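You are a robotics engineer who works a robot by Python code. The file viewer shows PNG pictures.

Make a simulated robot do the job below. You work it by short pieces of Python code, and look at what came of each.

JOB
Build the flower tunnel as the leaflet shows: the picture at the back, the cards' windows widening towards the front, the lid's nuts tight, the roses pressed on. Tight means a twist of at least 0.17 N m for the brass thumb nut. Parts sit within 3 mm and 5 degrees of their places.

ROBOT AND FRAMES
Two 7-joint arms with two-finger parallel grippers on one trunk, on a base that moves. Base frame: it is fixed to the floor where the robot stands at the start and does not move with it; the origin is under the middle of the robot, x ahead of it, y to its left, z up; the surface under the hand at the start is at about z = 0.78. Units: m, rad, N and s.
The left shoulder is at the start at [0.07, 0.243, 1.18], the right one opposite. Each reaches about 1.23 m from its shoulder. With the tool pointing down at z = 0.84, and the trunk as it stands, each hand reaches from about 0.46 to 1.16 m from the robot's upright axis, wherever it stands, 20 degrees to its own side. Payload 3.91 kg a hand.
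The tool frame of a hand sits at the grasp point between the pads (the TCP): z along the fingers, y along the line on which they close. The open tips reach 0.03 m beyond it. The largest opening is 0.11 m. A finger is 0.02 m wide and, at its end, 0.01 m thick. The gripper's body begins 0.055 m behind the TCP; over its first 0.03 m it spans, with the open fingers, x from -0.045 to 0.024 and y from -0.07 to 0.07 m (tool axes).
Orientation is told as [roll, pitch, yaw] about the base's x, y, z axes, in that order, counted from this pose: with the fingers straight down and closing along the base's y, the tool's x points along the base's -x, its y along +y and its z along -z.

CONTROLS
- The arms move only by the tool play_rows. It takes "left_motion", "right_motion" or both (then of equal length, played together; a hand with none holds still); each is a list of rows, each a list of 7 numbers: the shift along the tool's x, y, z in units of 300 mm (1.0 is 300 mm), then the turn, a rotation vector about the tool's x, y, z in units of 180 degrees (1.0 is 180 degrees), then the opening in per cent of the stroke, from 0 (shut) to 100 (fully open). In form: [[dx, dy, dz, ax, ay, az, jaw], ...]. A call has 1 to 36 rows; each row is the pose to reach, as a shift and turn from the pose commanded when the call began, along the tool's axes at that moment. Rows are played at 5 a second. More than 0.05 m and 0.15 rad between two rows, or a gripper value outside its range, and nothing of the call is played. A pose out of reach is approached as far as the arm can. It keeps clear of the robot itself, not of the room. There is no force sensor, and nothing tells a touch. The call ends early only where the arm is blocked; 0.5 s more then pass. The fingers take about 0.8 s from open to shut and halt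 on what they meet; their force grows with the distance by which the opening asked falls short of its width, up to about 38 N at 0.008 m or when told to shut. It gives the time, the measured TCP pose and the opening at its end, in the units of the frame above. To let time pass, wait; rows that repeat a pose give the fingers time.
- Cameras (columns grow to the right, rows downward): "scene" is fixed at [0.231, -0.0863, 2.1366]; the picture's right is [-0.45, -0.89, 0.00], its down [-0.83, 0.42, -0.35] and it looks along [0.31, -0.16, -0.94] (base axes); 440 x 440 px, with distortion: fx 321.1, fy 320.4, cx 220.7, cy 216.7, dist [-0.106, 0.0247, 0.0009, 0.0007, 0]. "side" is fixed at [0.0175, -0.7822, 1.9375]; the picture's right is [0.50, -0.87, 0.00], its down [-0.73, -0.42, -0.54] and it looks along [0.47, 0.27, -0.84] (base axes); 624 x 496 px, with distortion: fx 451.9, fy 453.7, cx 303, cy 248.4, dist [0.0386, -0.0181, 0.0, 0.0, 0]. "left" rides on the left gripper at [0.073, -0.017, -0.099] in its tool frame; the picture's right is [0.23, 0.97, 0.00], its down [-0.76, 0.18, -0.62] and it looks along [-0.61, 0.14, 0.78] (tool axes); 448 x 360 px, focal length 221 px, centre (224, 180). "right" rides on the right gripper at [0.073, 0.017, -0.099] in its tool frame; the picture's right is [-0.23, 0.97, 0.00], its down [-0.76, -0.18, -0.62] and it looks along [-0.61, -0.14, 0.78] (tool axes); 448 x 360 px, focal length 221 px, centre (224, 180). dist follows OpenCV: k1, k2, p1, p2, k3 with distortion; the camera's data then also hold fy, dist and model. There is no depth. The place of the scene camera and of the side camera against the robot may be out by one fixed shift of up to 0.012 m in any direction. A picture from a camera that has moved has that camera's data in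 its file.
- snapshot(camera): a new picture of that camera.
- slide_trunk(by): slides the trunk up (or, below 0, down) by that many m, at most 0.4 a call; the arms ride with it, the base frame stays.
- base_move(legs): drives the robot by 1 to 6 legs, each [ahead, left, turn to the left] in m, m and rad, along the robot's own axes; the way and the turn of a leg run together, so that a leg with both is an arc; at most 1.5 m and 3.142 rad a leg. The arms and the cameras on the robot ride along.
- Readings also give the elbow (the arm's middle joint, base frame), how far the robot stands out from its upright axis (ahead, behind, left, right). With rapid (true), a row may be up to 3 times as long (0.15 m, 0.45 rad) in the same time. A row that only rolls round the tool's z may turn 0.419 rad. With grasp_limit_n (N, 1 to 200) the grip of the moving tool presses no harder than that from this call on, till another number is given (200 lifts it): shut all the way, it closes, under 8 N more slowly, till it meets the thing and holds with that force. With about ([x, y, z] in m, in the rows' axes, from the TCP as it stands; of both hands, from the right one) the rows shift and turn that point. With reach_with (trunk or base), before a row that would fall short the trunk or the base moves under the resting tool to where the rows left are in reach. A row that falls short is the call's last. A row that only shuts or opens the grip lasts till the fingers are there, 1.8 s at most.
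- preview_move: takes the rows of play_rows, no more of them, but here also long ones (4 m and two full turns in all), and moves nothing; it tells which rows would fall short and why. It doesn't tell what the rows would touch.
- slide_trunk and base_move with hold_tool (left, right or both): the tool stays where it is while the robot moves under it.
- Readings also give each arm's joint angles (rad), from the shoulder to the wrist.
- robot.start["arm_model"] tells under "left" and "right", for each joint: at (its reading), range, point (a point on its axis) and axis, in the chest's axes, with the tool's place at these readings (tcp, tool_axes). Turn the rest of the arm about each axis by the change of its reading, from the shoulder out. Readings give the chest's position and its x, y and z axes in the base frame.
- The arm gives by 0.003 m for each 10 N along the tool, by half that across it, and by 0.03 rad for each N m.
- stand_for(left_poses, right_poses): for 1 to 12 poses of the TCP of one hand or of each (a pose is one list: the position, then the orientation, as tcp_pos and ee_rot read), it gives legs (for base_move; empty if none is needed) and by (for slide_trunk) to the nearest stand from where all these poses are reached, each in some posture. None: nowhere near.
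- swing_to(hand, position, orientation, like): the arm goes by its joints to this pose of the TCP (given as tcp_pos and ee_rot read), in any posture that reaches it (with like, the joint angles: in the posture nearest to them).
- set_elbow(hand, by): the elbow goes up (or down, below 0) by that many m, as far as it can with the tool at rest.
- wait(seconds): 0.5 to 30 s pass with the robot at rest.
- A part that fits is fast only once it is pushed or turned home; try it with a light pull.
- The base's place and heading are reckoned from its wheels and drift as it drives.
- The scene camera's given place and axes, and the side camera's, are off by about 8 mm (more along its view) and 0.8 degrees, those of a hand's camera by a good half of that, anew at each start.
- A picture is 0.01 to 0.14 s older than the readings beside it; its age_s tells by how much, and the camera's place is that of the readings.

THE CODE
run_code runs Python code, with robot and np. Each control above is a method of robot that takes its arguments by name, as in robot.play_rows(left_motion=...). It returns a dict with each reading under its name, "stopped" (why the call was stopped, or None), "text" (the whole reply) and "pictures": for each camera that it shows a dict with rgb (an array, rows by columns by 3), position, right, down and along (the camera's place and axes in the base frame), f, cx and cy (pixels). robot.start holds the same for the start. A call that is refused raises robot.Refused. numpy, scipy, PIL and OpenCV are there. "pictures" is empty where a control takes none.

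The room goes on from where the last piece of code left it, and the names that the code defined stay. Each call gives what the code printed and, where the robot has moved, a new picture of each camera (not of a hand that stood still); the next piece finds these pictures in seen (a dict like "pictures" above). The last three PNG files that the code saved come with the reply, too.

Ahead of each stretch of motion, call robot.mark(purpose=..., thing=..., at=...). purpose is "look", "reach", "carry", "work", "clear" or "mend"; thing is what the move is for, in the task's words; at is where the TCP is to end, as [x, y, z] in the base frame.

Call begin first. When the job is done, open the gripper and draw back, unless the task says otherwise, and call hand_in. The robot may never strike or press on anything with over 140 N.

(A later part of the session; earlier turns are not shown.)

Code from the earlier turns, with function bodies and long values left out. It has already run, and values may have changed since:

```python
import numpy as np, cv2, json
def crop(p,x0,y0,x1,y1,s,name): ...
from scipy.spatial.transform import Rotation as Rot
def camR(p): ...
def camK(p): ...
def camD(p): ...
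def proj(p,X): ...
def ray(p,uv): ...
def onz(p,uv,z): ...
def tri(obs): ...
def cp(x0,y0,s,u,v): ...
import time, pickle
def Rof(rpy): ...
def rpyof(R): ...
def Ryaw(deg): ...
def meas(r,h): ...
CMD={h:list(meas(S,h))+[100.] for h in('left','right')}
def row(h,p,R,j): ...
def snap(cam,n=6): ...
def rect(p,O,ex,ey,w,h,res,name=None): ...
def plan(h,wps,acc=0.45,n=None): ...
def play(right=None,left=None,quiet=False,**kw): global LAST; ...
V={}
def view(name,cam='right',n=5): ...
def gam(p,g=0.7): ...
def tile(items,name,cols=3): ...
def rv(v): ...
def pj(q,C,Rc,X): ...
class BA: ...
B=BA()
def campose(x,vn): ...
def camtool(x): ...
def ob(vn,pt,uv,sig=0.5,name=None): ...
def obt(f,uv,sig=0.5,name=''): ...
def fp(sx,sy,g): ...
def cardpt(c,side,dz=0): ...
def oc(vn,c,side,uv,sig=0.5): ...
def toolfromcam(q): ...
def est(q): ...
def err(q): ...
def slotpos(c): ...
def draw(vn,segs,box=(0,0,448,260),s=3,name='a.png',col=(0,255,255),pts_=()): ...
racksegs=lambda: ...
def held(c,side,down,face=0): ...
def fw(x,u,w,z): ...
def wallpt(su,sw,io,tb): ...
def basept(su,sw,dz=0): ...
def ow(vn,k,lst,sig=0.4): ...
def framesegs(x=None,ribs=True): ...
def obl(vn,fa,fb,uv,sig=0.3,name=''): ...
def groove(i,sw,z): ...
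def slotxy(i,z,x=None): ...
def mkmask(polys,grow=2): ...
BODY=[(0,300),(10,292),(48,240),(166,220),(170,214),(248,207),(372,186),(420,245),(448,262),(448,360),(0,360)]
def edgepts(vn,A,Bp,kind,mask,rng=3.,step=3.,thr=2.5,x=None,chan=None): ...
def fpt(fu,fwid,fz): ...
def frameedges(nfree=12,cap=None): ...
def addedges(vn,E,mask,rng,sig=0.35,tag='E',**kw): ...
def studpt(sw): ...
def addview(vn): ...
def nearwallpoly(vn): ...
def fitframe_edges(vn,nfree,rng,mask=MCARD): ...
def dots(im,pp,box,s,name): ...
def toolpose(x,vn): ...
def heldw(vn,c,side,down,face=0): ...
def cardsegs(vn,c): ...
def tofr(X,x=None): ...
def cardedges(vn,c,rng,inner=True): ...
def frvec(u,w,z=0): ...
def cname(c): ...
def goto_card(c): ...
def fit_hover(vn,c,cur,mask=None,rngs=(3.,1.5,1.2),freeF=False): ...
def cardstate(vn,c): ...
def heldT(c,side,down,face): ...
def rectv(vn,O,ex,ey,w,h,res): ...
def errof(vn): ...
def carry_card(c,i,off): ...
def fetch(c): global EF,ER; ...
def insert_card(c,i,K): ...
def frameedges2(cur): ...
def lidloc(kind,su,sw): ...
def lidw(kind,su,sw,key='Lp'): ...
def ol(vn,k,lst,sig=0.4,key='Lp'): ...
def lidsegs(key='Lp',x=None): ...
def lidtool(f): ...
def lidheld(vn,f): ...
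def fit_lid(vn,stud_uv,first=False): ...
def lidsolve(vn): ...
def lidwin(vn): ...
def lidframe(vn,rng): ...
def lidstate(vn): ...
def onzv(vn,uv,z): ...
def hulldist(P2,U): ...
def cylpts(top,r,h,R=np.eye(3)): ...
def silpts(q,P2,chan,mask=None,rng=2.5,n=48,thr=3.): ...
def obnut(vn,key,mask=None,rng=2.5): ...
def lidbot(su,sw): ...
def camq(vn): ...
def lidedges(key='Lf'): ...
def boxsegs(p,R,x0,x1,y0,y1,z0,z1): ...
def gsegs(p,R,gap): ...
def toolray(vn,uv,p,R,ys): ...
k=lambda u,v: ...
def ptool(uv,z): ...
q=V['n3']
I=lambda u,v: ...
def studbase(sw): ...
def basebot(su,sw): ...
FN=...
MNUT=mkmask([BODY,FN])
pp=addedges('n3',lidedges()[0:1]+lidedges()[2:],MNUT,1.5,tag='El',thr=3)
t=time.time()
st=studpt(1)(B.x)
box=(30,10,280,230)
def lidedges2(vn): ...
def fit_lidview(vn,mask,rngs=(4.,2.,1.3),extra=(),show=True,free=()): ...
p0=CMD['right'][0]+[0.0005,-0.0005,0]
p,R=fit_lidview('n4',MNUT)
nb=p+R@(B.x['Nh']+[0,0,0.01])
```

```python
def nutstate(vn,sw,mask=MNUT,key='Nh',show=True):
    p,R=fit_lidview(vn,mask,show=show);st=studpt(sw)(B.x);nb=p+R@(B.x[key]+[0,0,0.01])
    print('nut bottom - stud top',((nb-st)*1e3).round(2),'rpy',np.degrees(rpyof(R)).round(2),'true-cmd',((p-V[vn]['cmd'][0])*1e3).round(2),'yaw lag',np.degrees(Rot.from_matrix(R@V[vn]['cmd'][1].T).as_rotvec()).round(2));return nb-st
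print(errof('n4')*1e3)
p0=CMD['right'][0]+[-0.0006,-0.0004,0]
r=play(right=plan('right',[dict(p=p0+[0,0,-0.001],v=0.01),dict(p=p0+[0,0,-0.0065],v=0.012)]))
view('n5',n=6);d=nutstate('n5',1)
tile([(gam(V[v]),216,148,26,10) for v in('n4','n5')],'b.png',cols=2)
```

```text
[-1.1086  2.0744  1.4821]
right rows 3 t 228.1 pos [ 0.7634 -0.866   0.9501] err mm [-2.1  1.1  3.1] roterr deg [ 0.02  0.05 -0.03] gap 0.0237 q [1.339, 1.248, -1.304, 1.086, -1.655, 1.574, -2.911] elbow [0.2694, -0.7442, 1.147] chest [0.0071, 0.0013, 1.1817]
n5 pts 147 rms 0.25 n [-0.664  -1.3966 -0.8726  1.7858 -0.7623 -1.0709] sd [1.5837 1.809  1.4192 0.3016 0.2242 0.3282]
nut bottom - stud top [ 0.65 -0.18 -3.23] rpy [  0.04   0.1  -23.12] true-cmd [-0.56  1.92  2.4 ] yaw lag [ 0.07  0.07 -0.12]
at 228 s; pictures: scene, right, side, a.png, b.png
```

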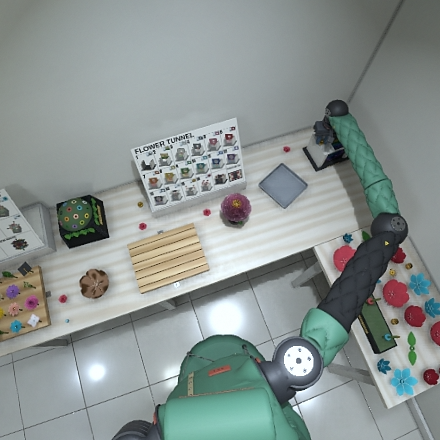

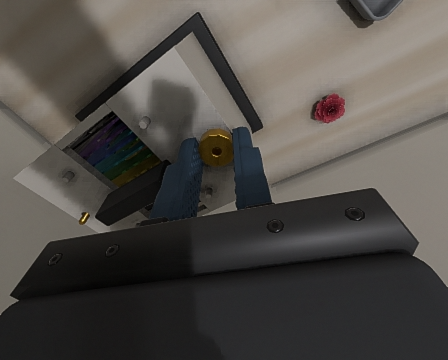

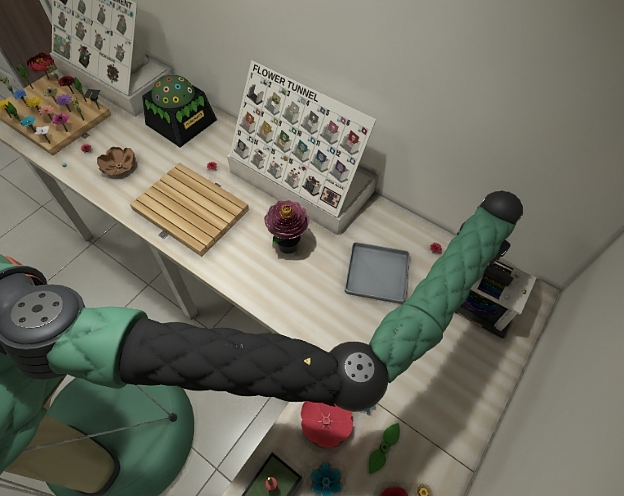

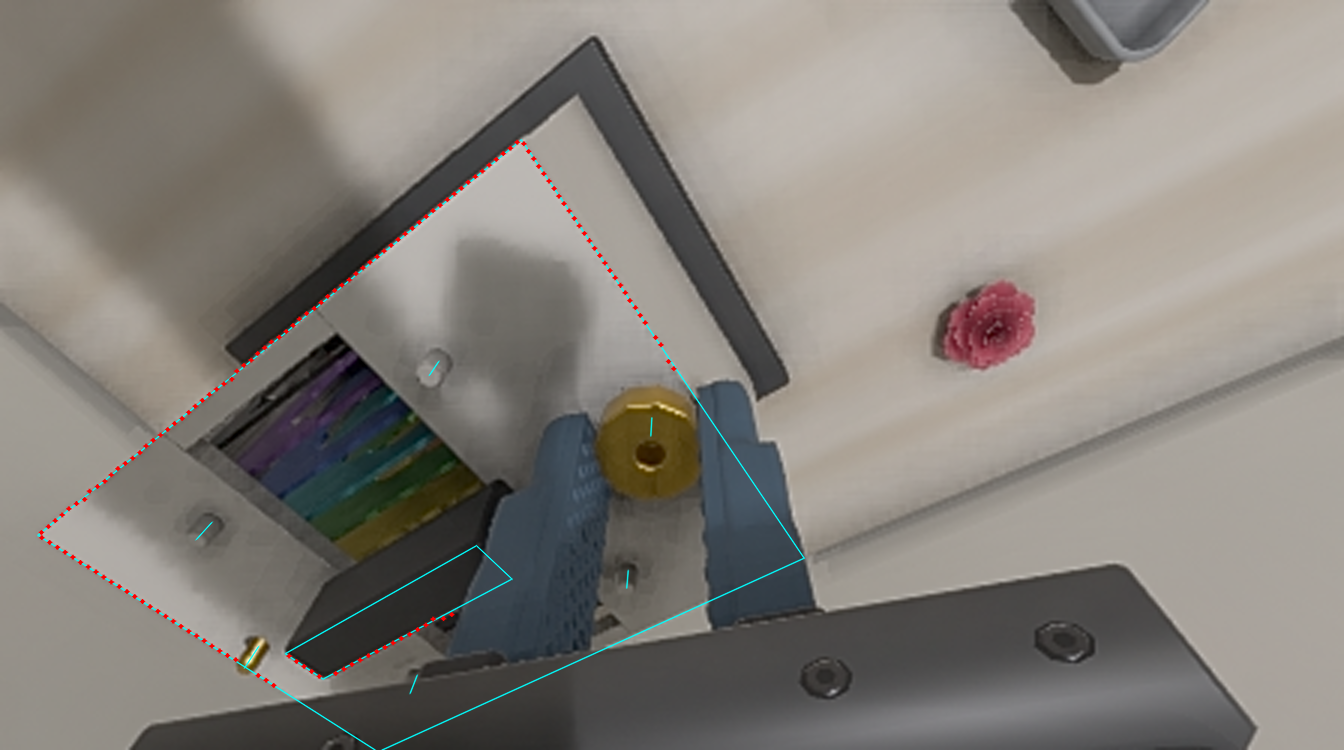

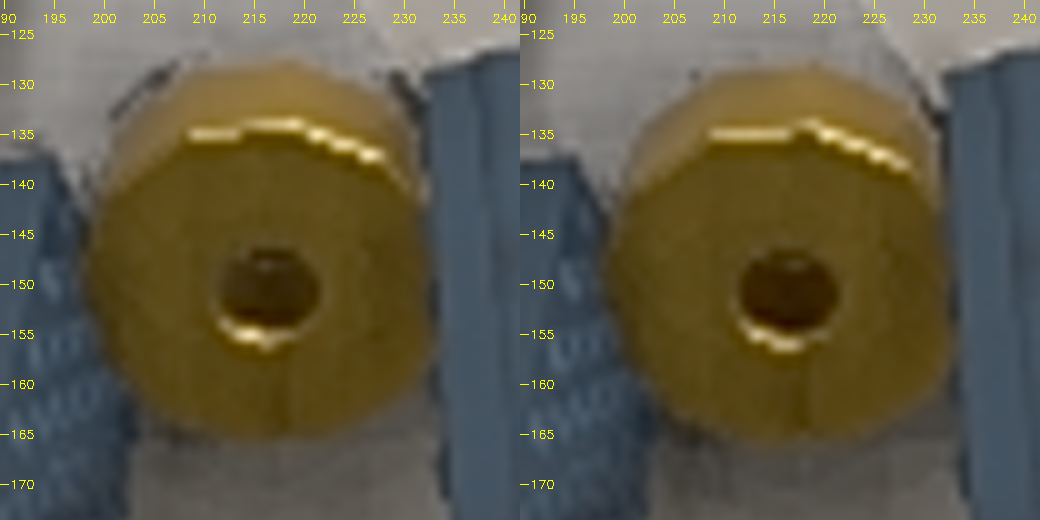

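```python
def turn(deg,dz=0.,dxy=(0,0),step=18.,jaw=None,**kw):
    """clockwise (seen from above) by deg about the vertical through the TCP"""
    p0,R0_,j=CMD['right'];j=j if jaw is None else jaw
    def rows(stp):
        n=max(1,int(np.ceil(abs(deg)/stp)));w=np.ones(n+(1 if n>2 else 0))
        if n>2: w[0]=w[-1]=0.5
        f=np.cumsum(w)/w.sum()
        return [(p0+np.r_[dxy,dz]*a,rv([0,0,-np.radians(deg)*a])@R0_,j) for a in f]
    try: return play(right=rows(step),**kw)
    except robot.Refused as ex:
        print('refused:',ex);return play(right=rows(8.3),**kw)
robot.mark(purpose='work',thing='brass thumb nut',at=[float(st[0]),float(st[1]),0.944])
r=turn(90,dz=-0.002,dxy=(-0.0004,0),step=15)
view('n6',n=6);d=nutstate('n6',1)
tile([(gam(V[v]),216,148,26,10) for v in('n5','n6')],'b.png',cols=2)
```

```text
right rows 7 t 229.8 pos [ 0.7622 -0.8671  0.9494] err mm [-2.9  0.   4.4] roterr deg [-0.22 -0.22 -0.04] gap 0.0237 q [1.332, 1.251, -1.293, 1.093, -1.662, 1.573, -1.339] elbow [0.2693, -0.7458, 1.1455] chest [0.0065, -0.0, 1.1794]
n6 pts 82 rms 0.22 n [-0.2621 -0.6254  1.3993  0.5977 -0.7266 -0.8987] sd [1.9017 1.8455 1.6354 0.3272 0.3079 0.3585]
nut bottom - stud top [-0.26 -0.22 -3.14] rpy [   0.24   -0.06 -112.98] true-cmd [-1.86  1.56  4.5 ] yaw lag [-0.15 -0.19  0.02]
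at 230 s; pictures: scene, right, side, a.png, b.png
```

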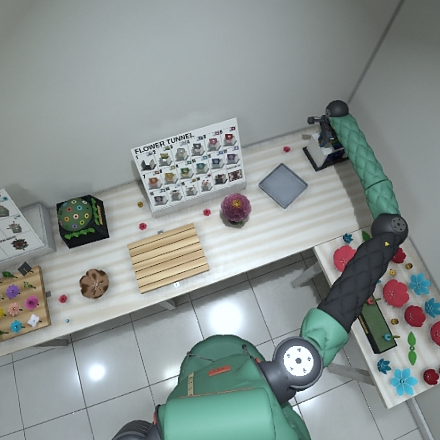

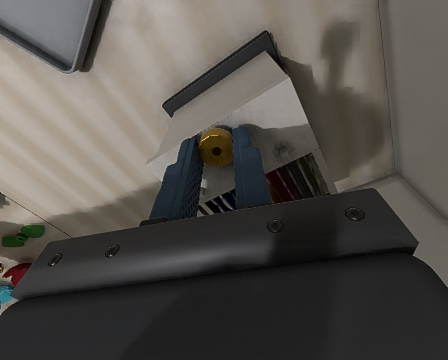

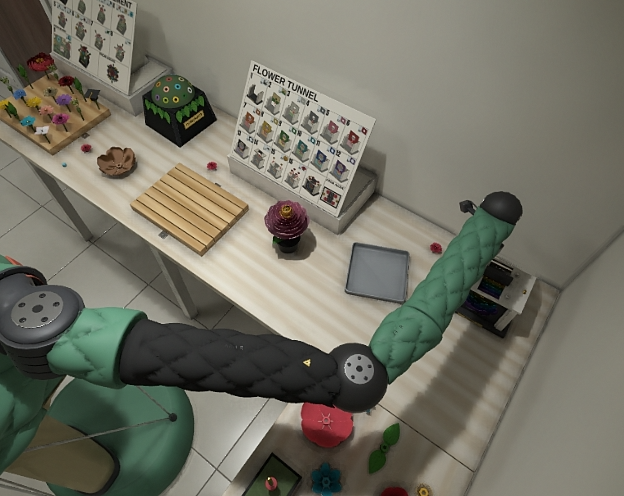

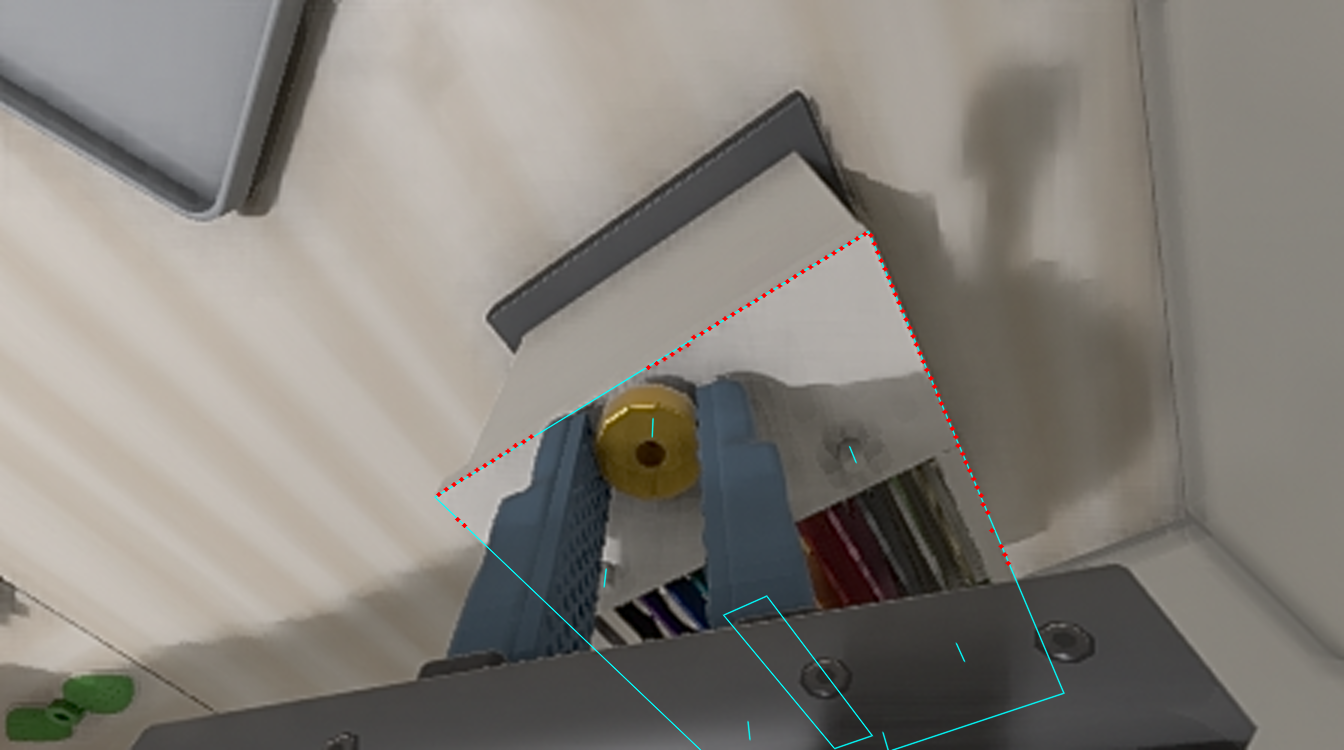

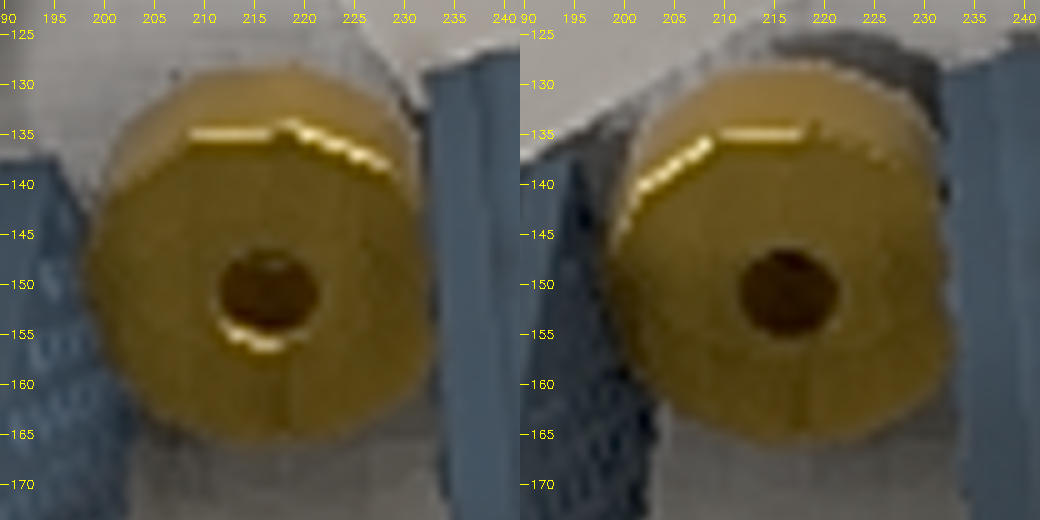

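```python
r=turn(120,dz=-0.0003,step=20)
view('n7',n=6);d=nutstate('n7',1)
tile([(gam(V[v]),216,148,26,10) for v in('n6','n7')],'b.png',cols=2)
```

```text
right rows 7 t 231.5 pos [ 0.7619 -0.8646  0.9502] err mm [-3.2  2.5  5.5] roterr deg [-0.2   0.07  0.2 ] gap 0.0235 q [1.321, 1.251, -1.279, 1.096, -1.669, 1.578, 0.757] elbow [0.271, -0.7443, 1.1403] chest [0.0064, -0.0001, 1.1796]
n7 pts 162 rms 0.45 n [ 4.375   3.8272  5.6714  0.7293  0.889  -0.4303] sd [1.6942 1.5071 1.544  0.2234 0.238  0.2112]
nut bottom - stud top [ 0.01  0.39 -3.68] rpy [  0.18  -0.12 127.37] true-cmd [-1.68  2.99  4.26] yaw lag [-0.02  0.21  0.37]
at 231 s; pictures: scene, right, side, a.png, b.png
```

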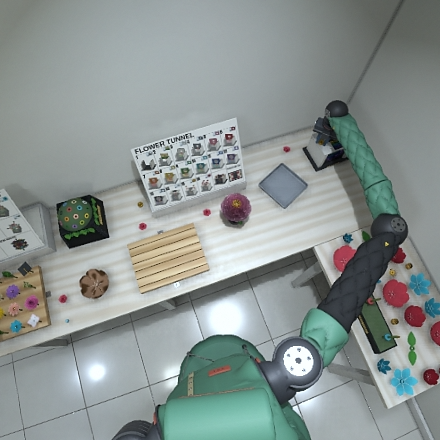

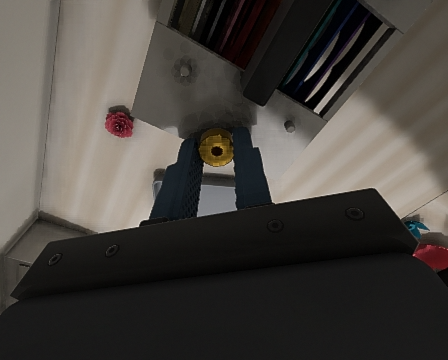

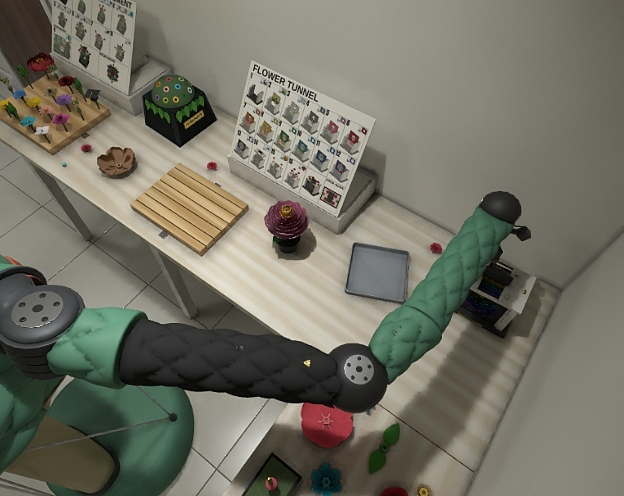

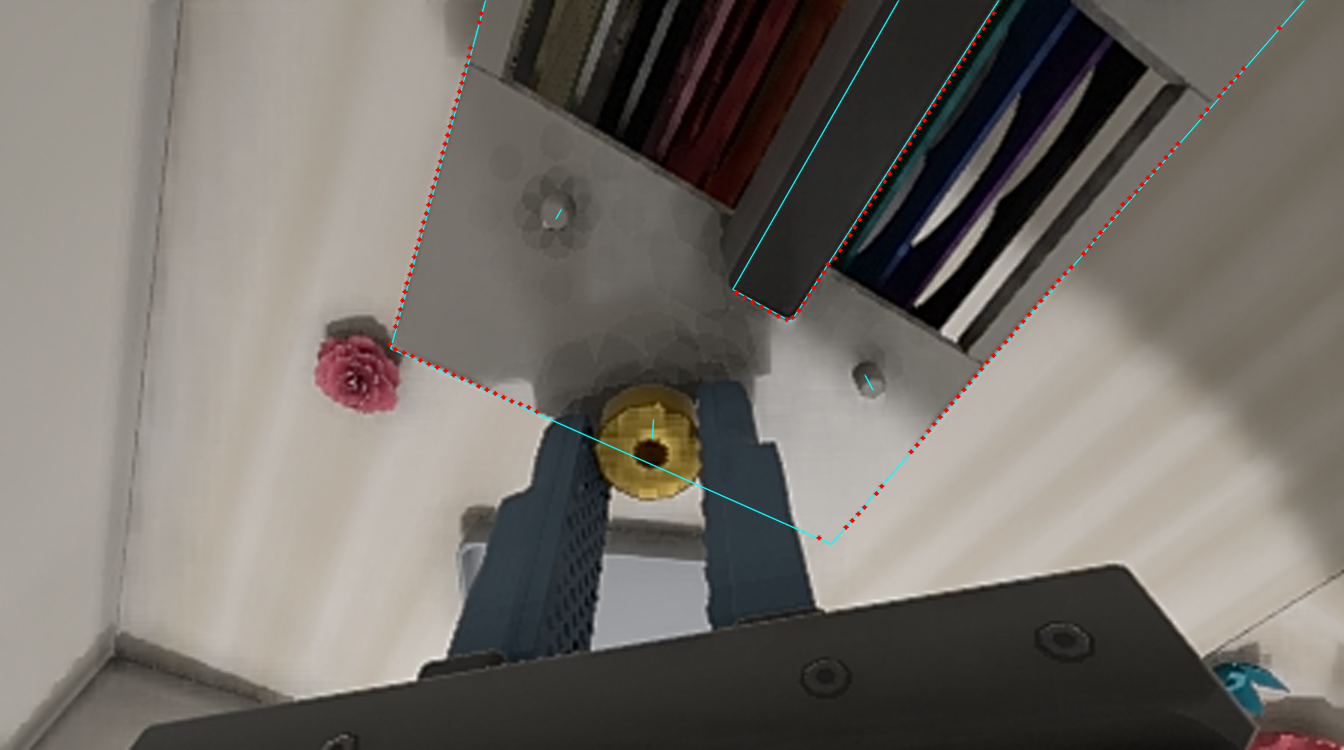

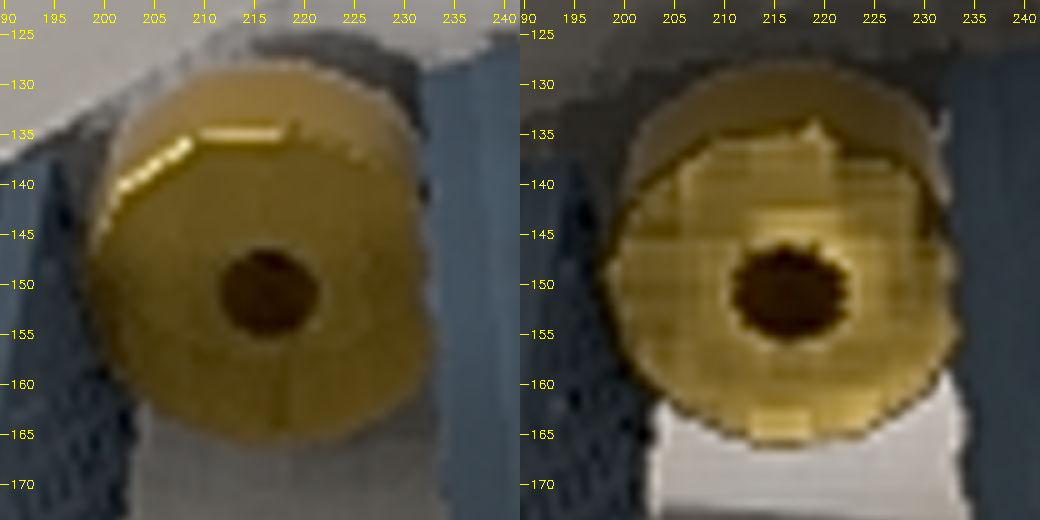

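```python
r=turn(120,dz=-0.0004,step=20)
view('n8',n=6);d=nutstate('n8',1)
tile([(gam(V[v]),216,148,26,10) for v in('n5','n8')],'b.png',cols=2)
```

```text
right rows 7 t 233.2 pos [ 0.7639 -0.8662  0.9494] err mm [-1.2  0.9  5.1] roterr deg [ 0.03 -0.23  0.1 ] gap 0.0235 q [1.299, 1.246, -1.239, 1.091, -1.679, 1.587, 2.847] elbow [0.2729, -0.7422, 1.1371] chest [0.0065, -0.0005, 1.1783]
n8 pts 185 rms 0.36 n [-1.027  -1.3179 -1.9538  0.8537 -0.4352 -1.5769] sd [1.52   1.689  1.3414 0.25   0.2399 0.2423]
nut bottom - stud top [ 1.51 -0.09 -4.54] rpy [-0.12 -0.34  6.99] true-cmd [0.43 2.38 3.79] yaw lag [-0.08 -0.35 -0.01]
at 233 s; pictures: scene, right, side, a.png, b.png
```

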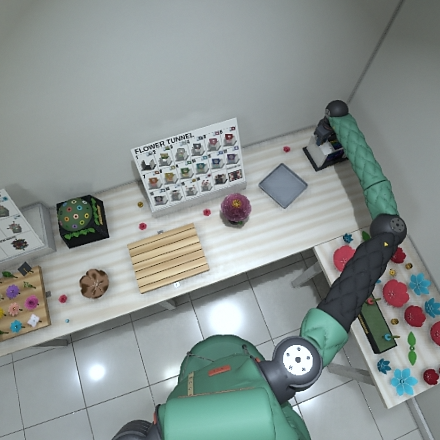

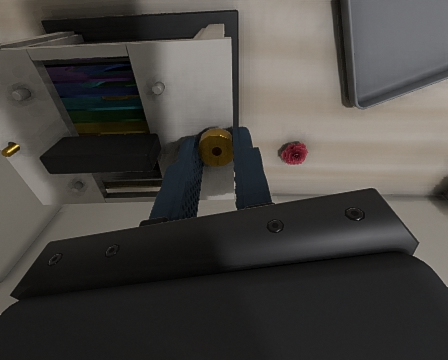

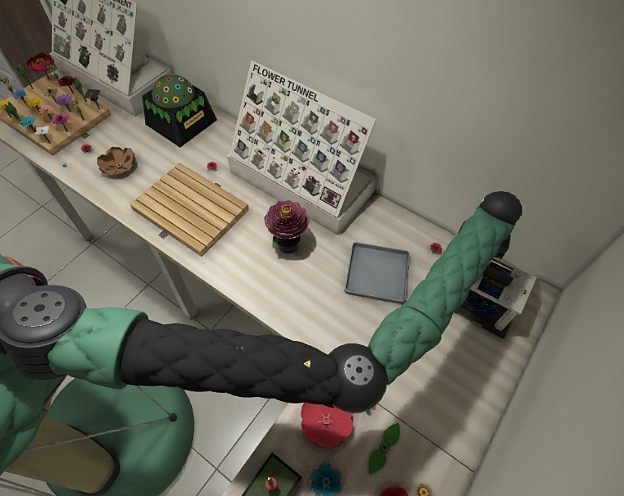

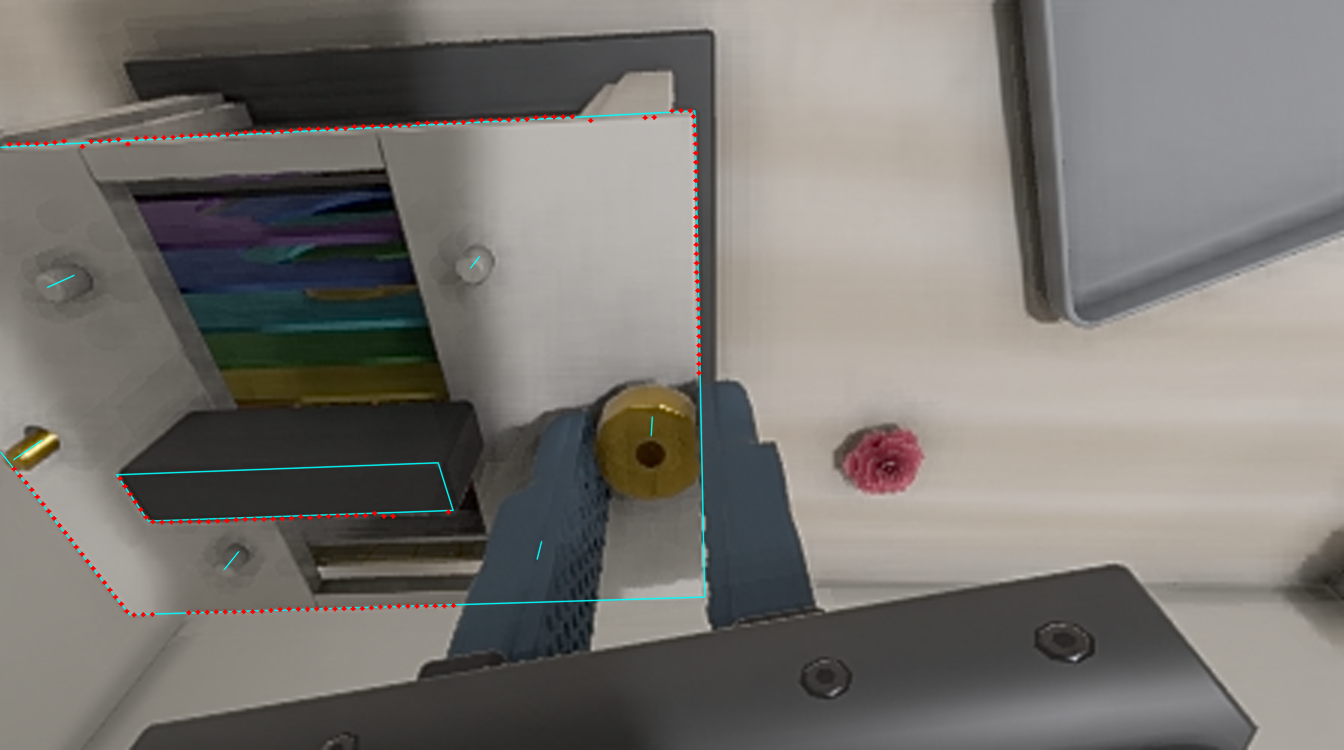

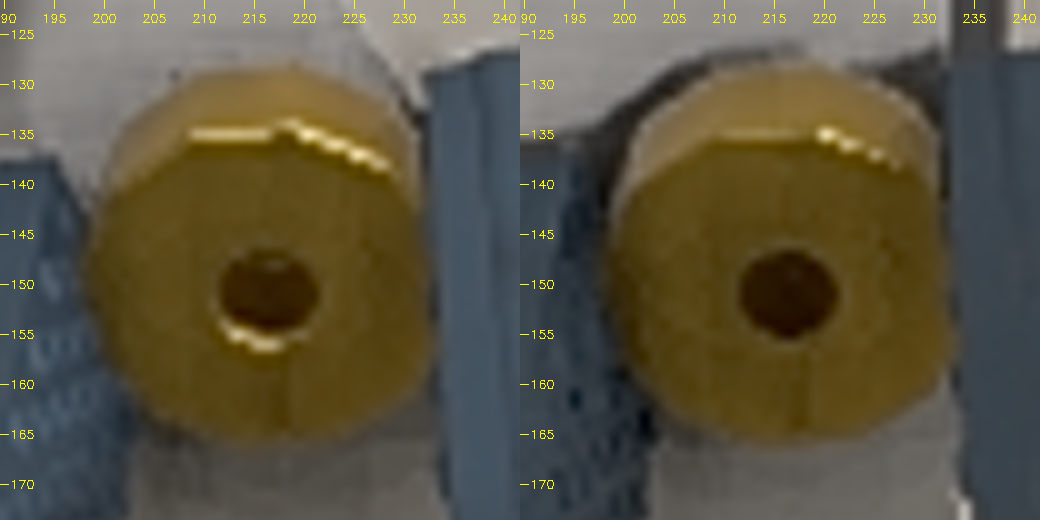

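```python
p0,R0_,_=CMD['right']
play(right=[(p0,R0_,30.)],quiet=True)
r=turn(-332,dz=0.0005,step=23)
view('n9',n=6)
FN2=[(140,222),(156,166),(173,160),(176,138),(197,136),(215,126),(238,126),(256,123),(259,146),(268,147),(282,204),(282,215),(138,230)]
MNUT2=mkmask([BODY,FN2])
p,R=fit_lidview('n9',MNUT2);print('stud in tool',R.T@(studpt(1)(B.x)-p)*1e3,'tips above lid',(p[2]-0.03-B.x['Lf'][3])*1e3,errof('n9')*1e3)
tile([(gam(V[v]),216,148,26,10) for v in('n8','n9')],'b.png',cols=2)
```

```text
right rows 16 t 237.8 pos [ 0.7636 -0.8669  0.9469] err mm [-1.5  0.2  2.1] roterr deg [ 0.18 -0.01  0.09] gap 0.0325 q [1.347, 1.251, -1.316, 1.089, -1.649, 1.571, -2.948] elbow [0.2707, -0.7432, 1.1432] chest [0.0057, -0.0007, 1.1783]
n9 pts 139 rms 0.26 n [-0.6936 -0.4928 -1.3364  1.1459 -0.5127 -1.1443] sd [1.5826 1.808  1.3986 0.2944 0.2185 0.3226]
stud in tool [ 0.5958  0.3698 26.0816] tips above lid 5.005286665669129 [-1.0031  1.6692  1.3281]
at 238 s; pictures: scene, right, side, a.png, b.png
```

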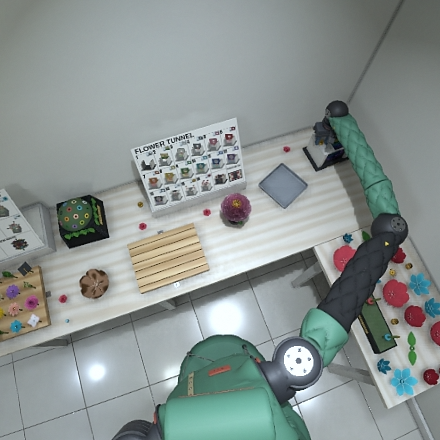

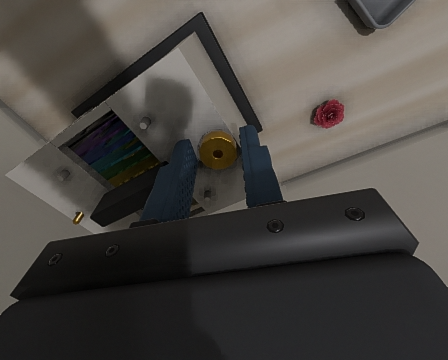

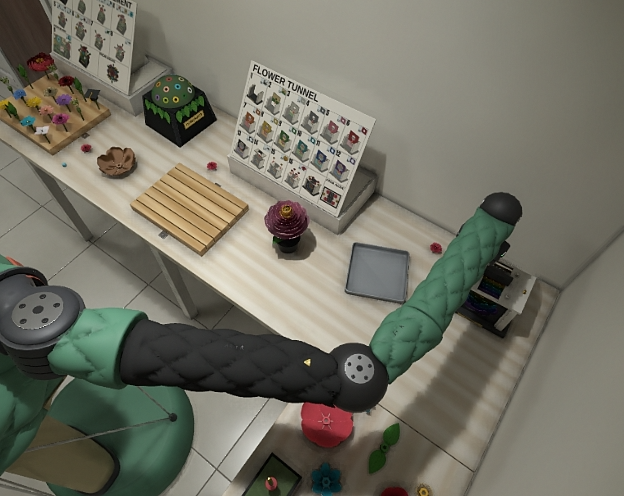

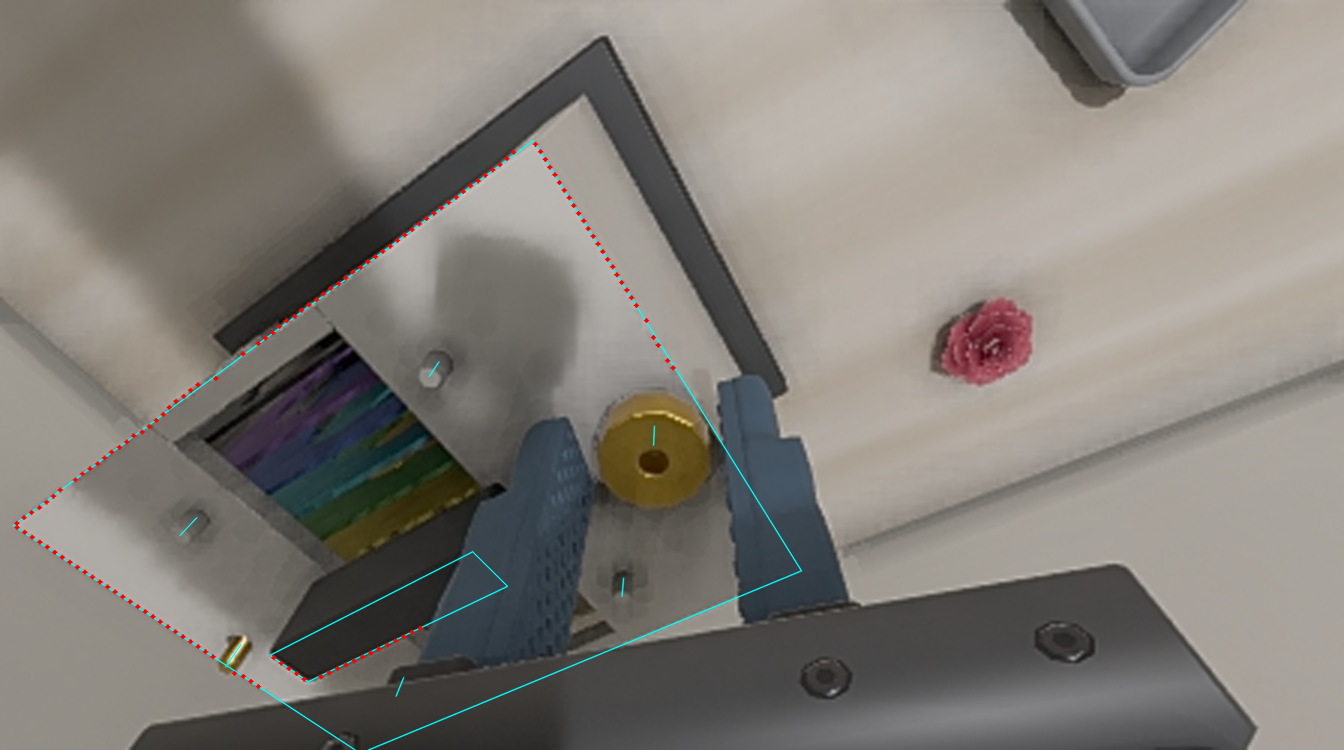

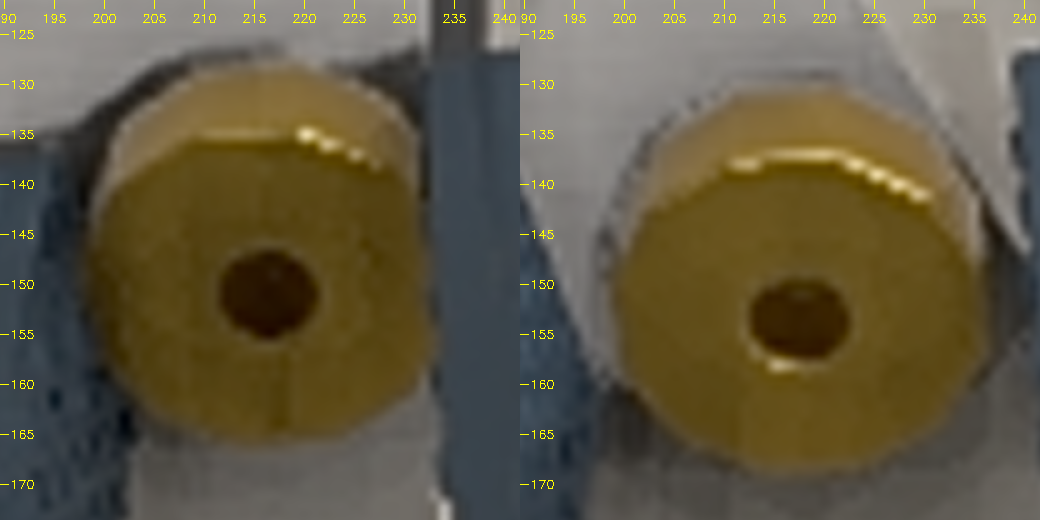

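```python
def nutheight(vn,sw,uv):
    q=camq(vn);d=ray(q,uv)[0];C=q['position'];st=studpt(sw)(B.x)
    t=((st[:2]-C[:2])@d[:2])/(d[:2]@d[:2]);X=C+t*d;return (X[2]-B.x['Lf'][3])*1e3,(X[:2]-st[:2])*1e3
def holecentre(vn,c0=(217,152)):
    g=V[vn]['f32'][...,:2].mean(2);c=np.array(c0,float)
    for it in range(3):
        yy,xx=np.mgrid[int(c[1])-9:int(c[1])+10,int(c[0])-9:int(c[0])+10];rr=np.hypot(xx-c[0],(yy-c[1])*1.15);sub=g[yy,xx]
        hi=np.median(sub[(rr>7)&(rr<9)]);lo=np.percentile(sub[rr<3.5],60);w=np.clip((hi-sub)/(hi-lo),0,1)*(rr<6.8);w=np.clip((w-0.2)/0.6,0,1)
        c=np.array([(w*xx).sum(),(w*yy).sum()])/w.sum()
    return c
for vn in('n5','n6','n7','n8','n9'): c=holecentre(vn);print(vn,c,nutheight(vn,1,c))
p0,R0_,_=CMD['right']
play(right=[(p0,R0_,0.)],grasp_limit_n=12)
view('n10',n=4)
r=turn(332,dz=-0.0018,step=20)
view('n11',n=6);p,R=fit_lidview('n11',MNUT);c=holecentre('n11');print(c,nutheight('n11',1,c),'tips',(p[2]-0.03-B.x['Lf'][3])*1e3,errof('n11')*1e3)
tile([(gam(V[v]),216,150,26,10) for v in('n10','n11')],'b.png',cols=2)
```

```text
n5 [216.3837 150.7492] (np.float64(16.543341804364786), array([0.117 , 0.1361]))
n6 [216.3004 150.9964] (np.float64(16.461921631416022), array([-0.1941,  0.1639]))
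n7 [216.3276 150.956 ] (np.float64(15.89165669005399), array([0.2949, 0.1081]))
n8 [216.2854 150.9747] (np.float64(16.801662178347666), array([0.005 , 0.0269]))
n9 [217.538 153.505] (np.float64(15.881311606847692), array([0.1671, 0.2154]))
right rows 1 t 238.9 pos [ 0.7623 -0.8661  0.9471] err mm [-2.8  1.   2.3] roterr deg [ 0.18 -0.01  0.2 ] gap 0.0228 q [1.346, 1.251, -1.314, 1.091, -1.649, 1.571, -2.948] elbow [0.2707, -0.7432, 1.1432] chest [0.0059, -0.0004, 1.1783]
right rows 18 t 242.9 pos [ 0.7637 -0.8655  0.9464] err mm [-1.4  1.6  3.4] roterr deg [-0.11 -0.07 -0.24] gap 0.0226 q [1.299, 1.248, -1.246, 1.091, -1.677, 1.581, 2.852] elbow [0.2704, -0.7432, 1.1388] chest [0.0069, 0.0011, 1.1782]
n11 pts 160 rms 0.27 n [-1.3412 -2.5681 -0.4421  1.0061  0.044  -0.0894] sd [1.5071 1.6894 1.2087 0.2406 0.2353 0.2403]
[216.5272 153.6708] (np.float64(14.962225537265672), array([0.0158, 0.0839])) tips 4.473348263058452 [-1.1716  2.4914  2.5962]
at 243 s; pictures: scene, right, side, a.png, b.png
```

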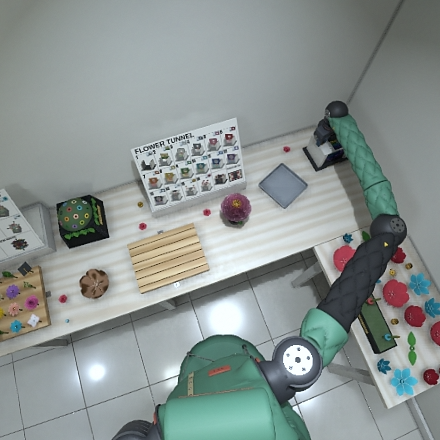

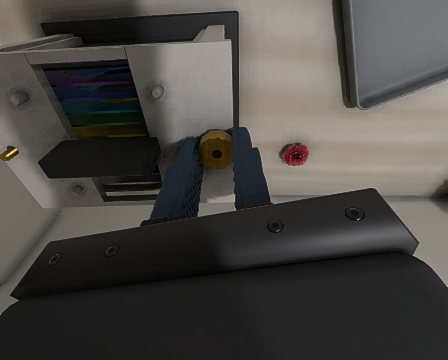

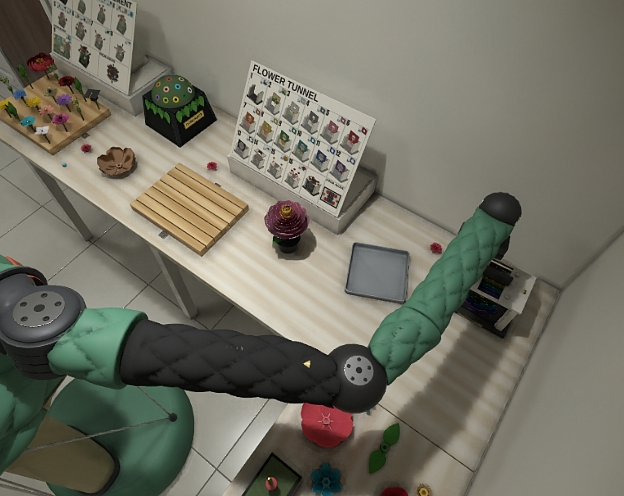

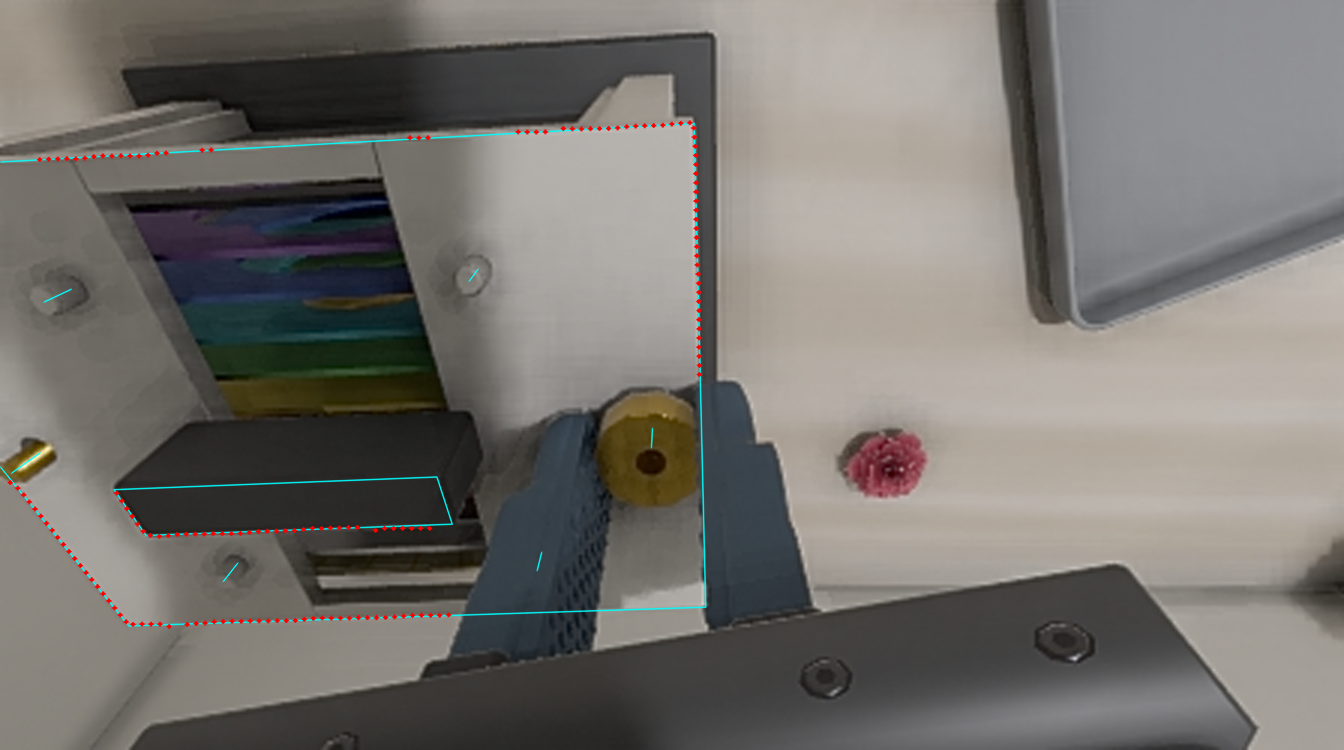

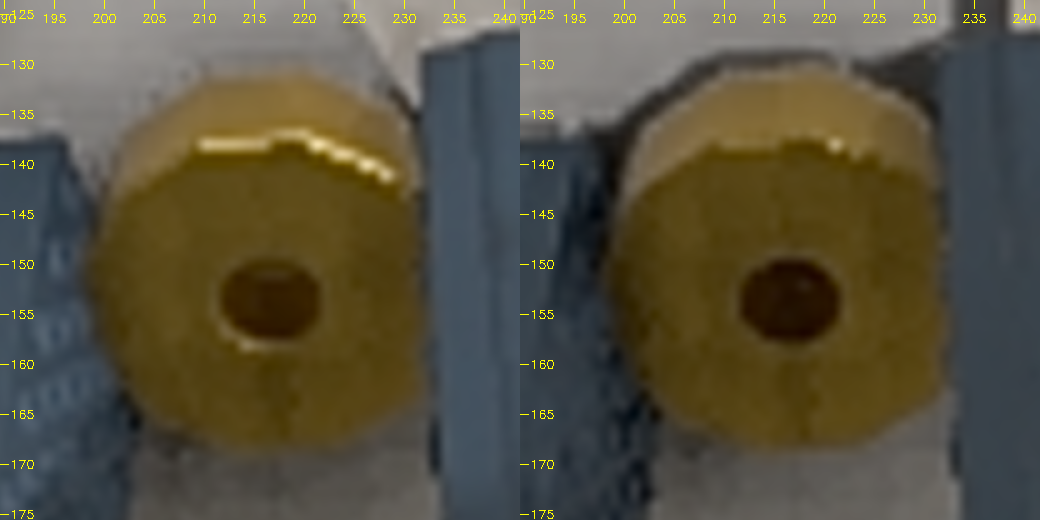

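```python
def unwind(vn,sw,deg=332,dz=0.0018,dxy=(0,0)):
    p0,R0_,_=CMD['right']
    play(right=[(p0,R0_,30.)],quiet=True)
    r=turn(-deg,dz=dz,dxy=dxy,step=23)
    view(vn,n=8);p,R=fit_lidview(vn,MNUT2);c=holecentre(vn)
    print('stud in tool',R.T@(studpt(sw)(B.x)-p)*1e3,'tips above lid',(p[2]-0.03-B.x['Lf'][3])*1e3,'nut top',nutheight(vn,sw,c),errof(vn)*1e3)
unwind('n12',1,dz=0.0012)
tile([(gam(V[v]),216,150,26,10) for v in('n9','n12')],'b.png',cols=2)
```

```text
right rows 16 t 247.2 pos [ 0.7622 -0.8667  0.9465] err mm [-2.9  0.4  2.3] roterr deg [0.44 0.02 0.14] gap 0.0328 q [1.325, 1.251, -1.29, 1.089, -1.655, 1.571, -2.95] elbow [0.2675, -0.7446, 1.1434] chest [0.0066, -0.0007, 1.1812]
n12 pts 136 rms 0.28 n [-0.4628 -0.1995 -0.9969  0.7131  0.6399 -1.525 ] sd [1.5825 1.8144 1.4142 0.2944 0.2187 0.3205]
stud in tool [-0.1151  0.9739 25.3856] tips above lid 4.302643816020302 nut top (np.float64(15.421620473834885), array([0.1825, 0.2423])) [-1.862   1.2623  1.2255]
at 247 s; pictures: scene, right, side, a.png, b.png
```

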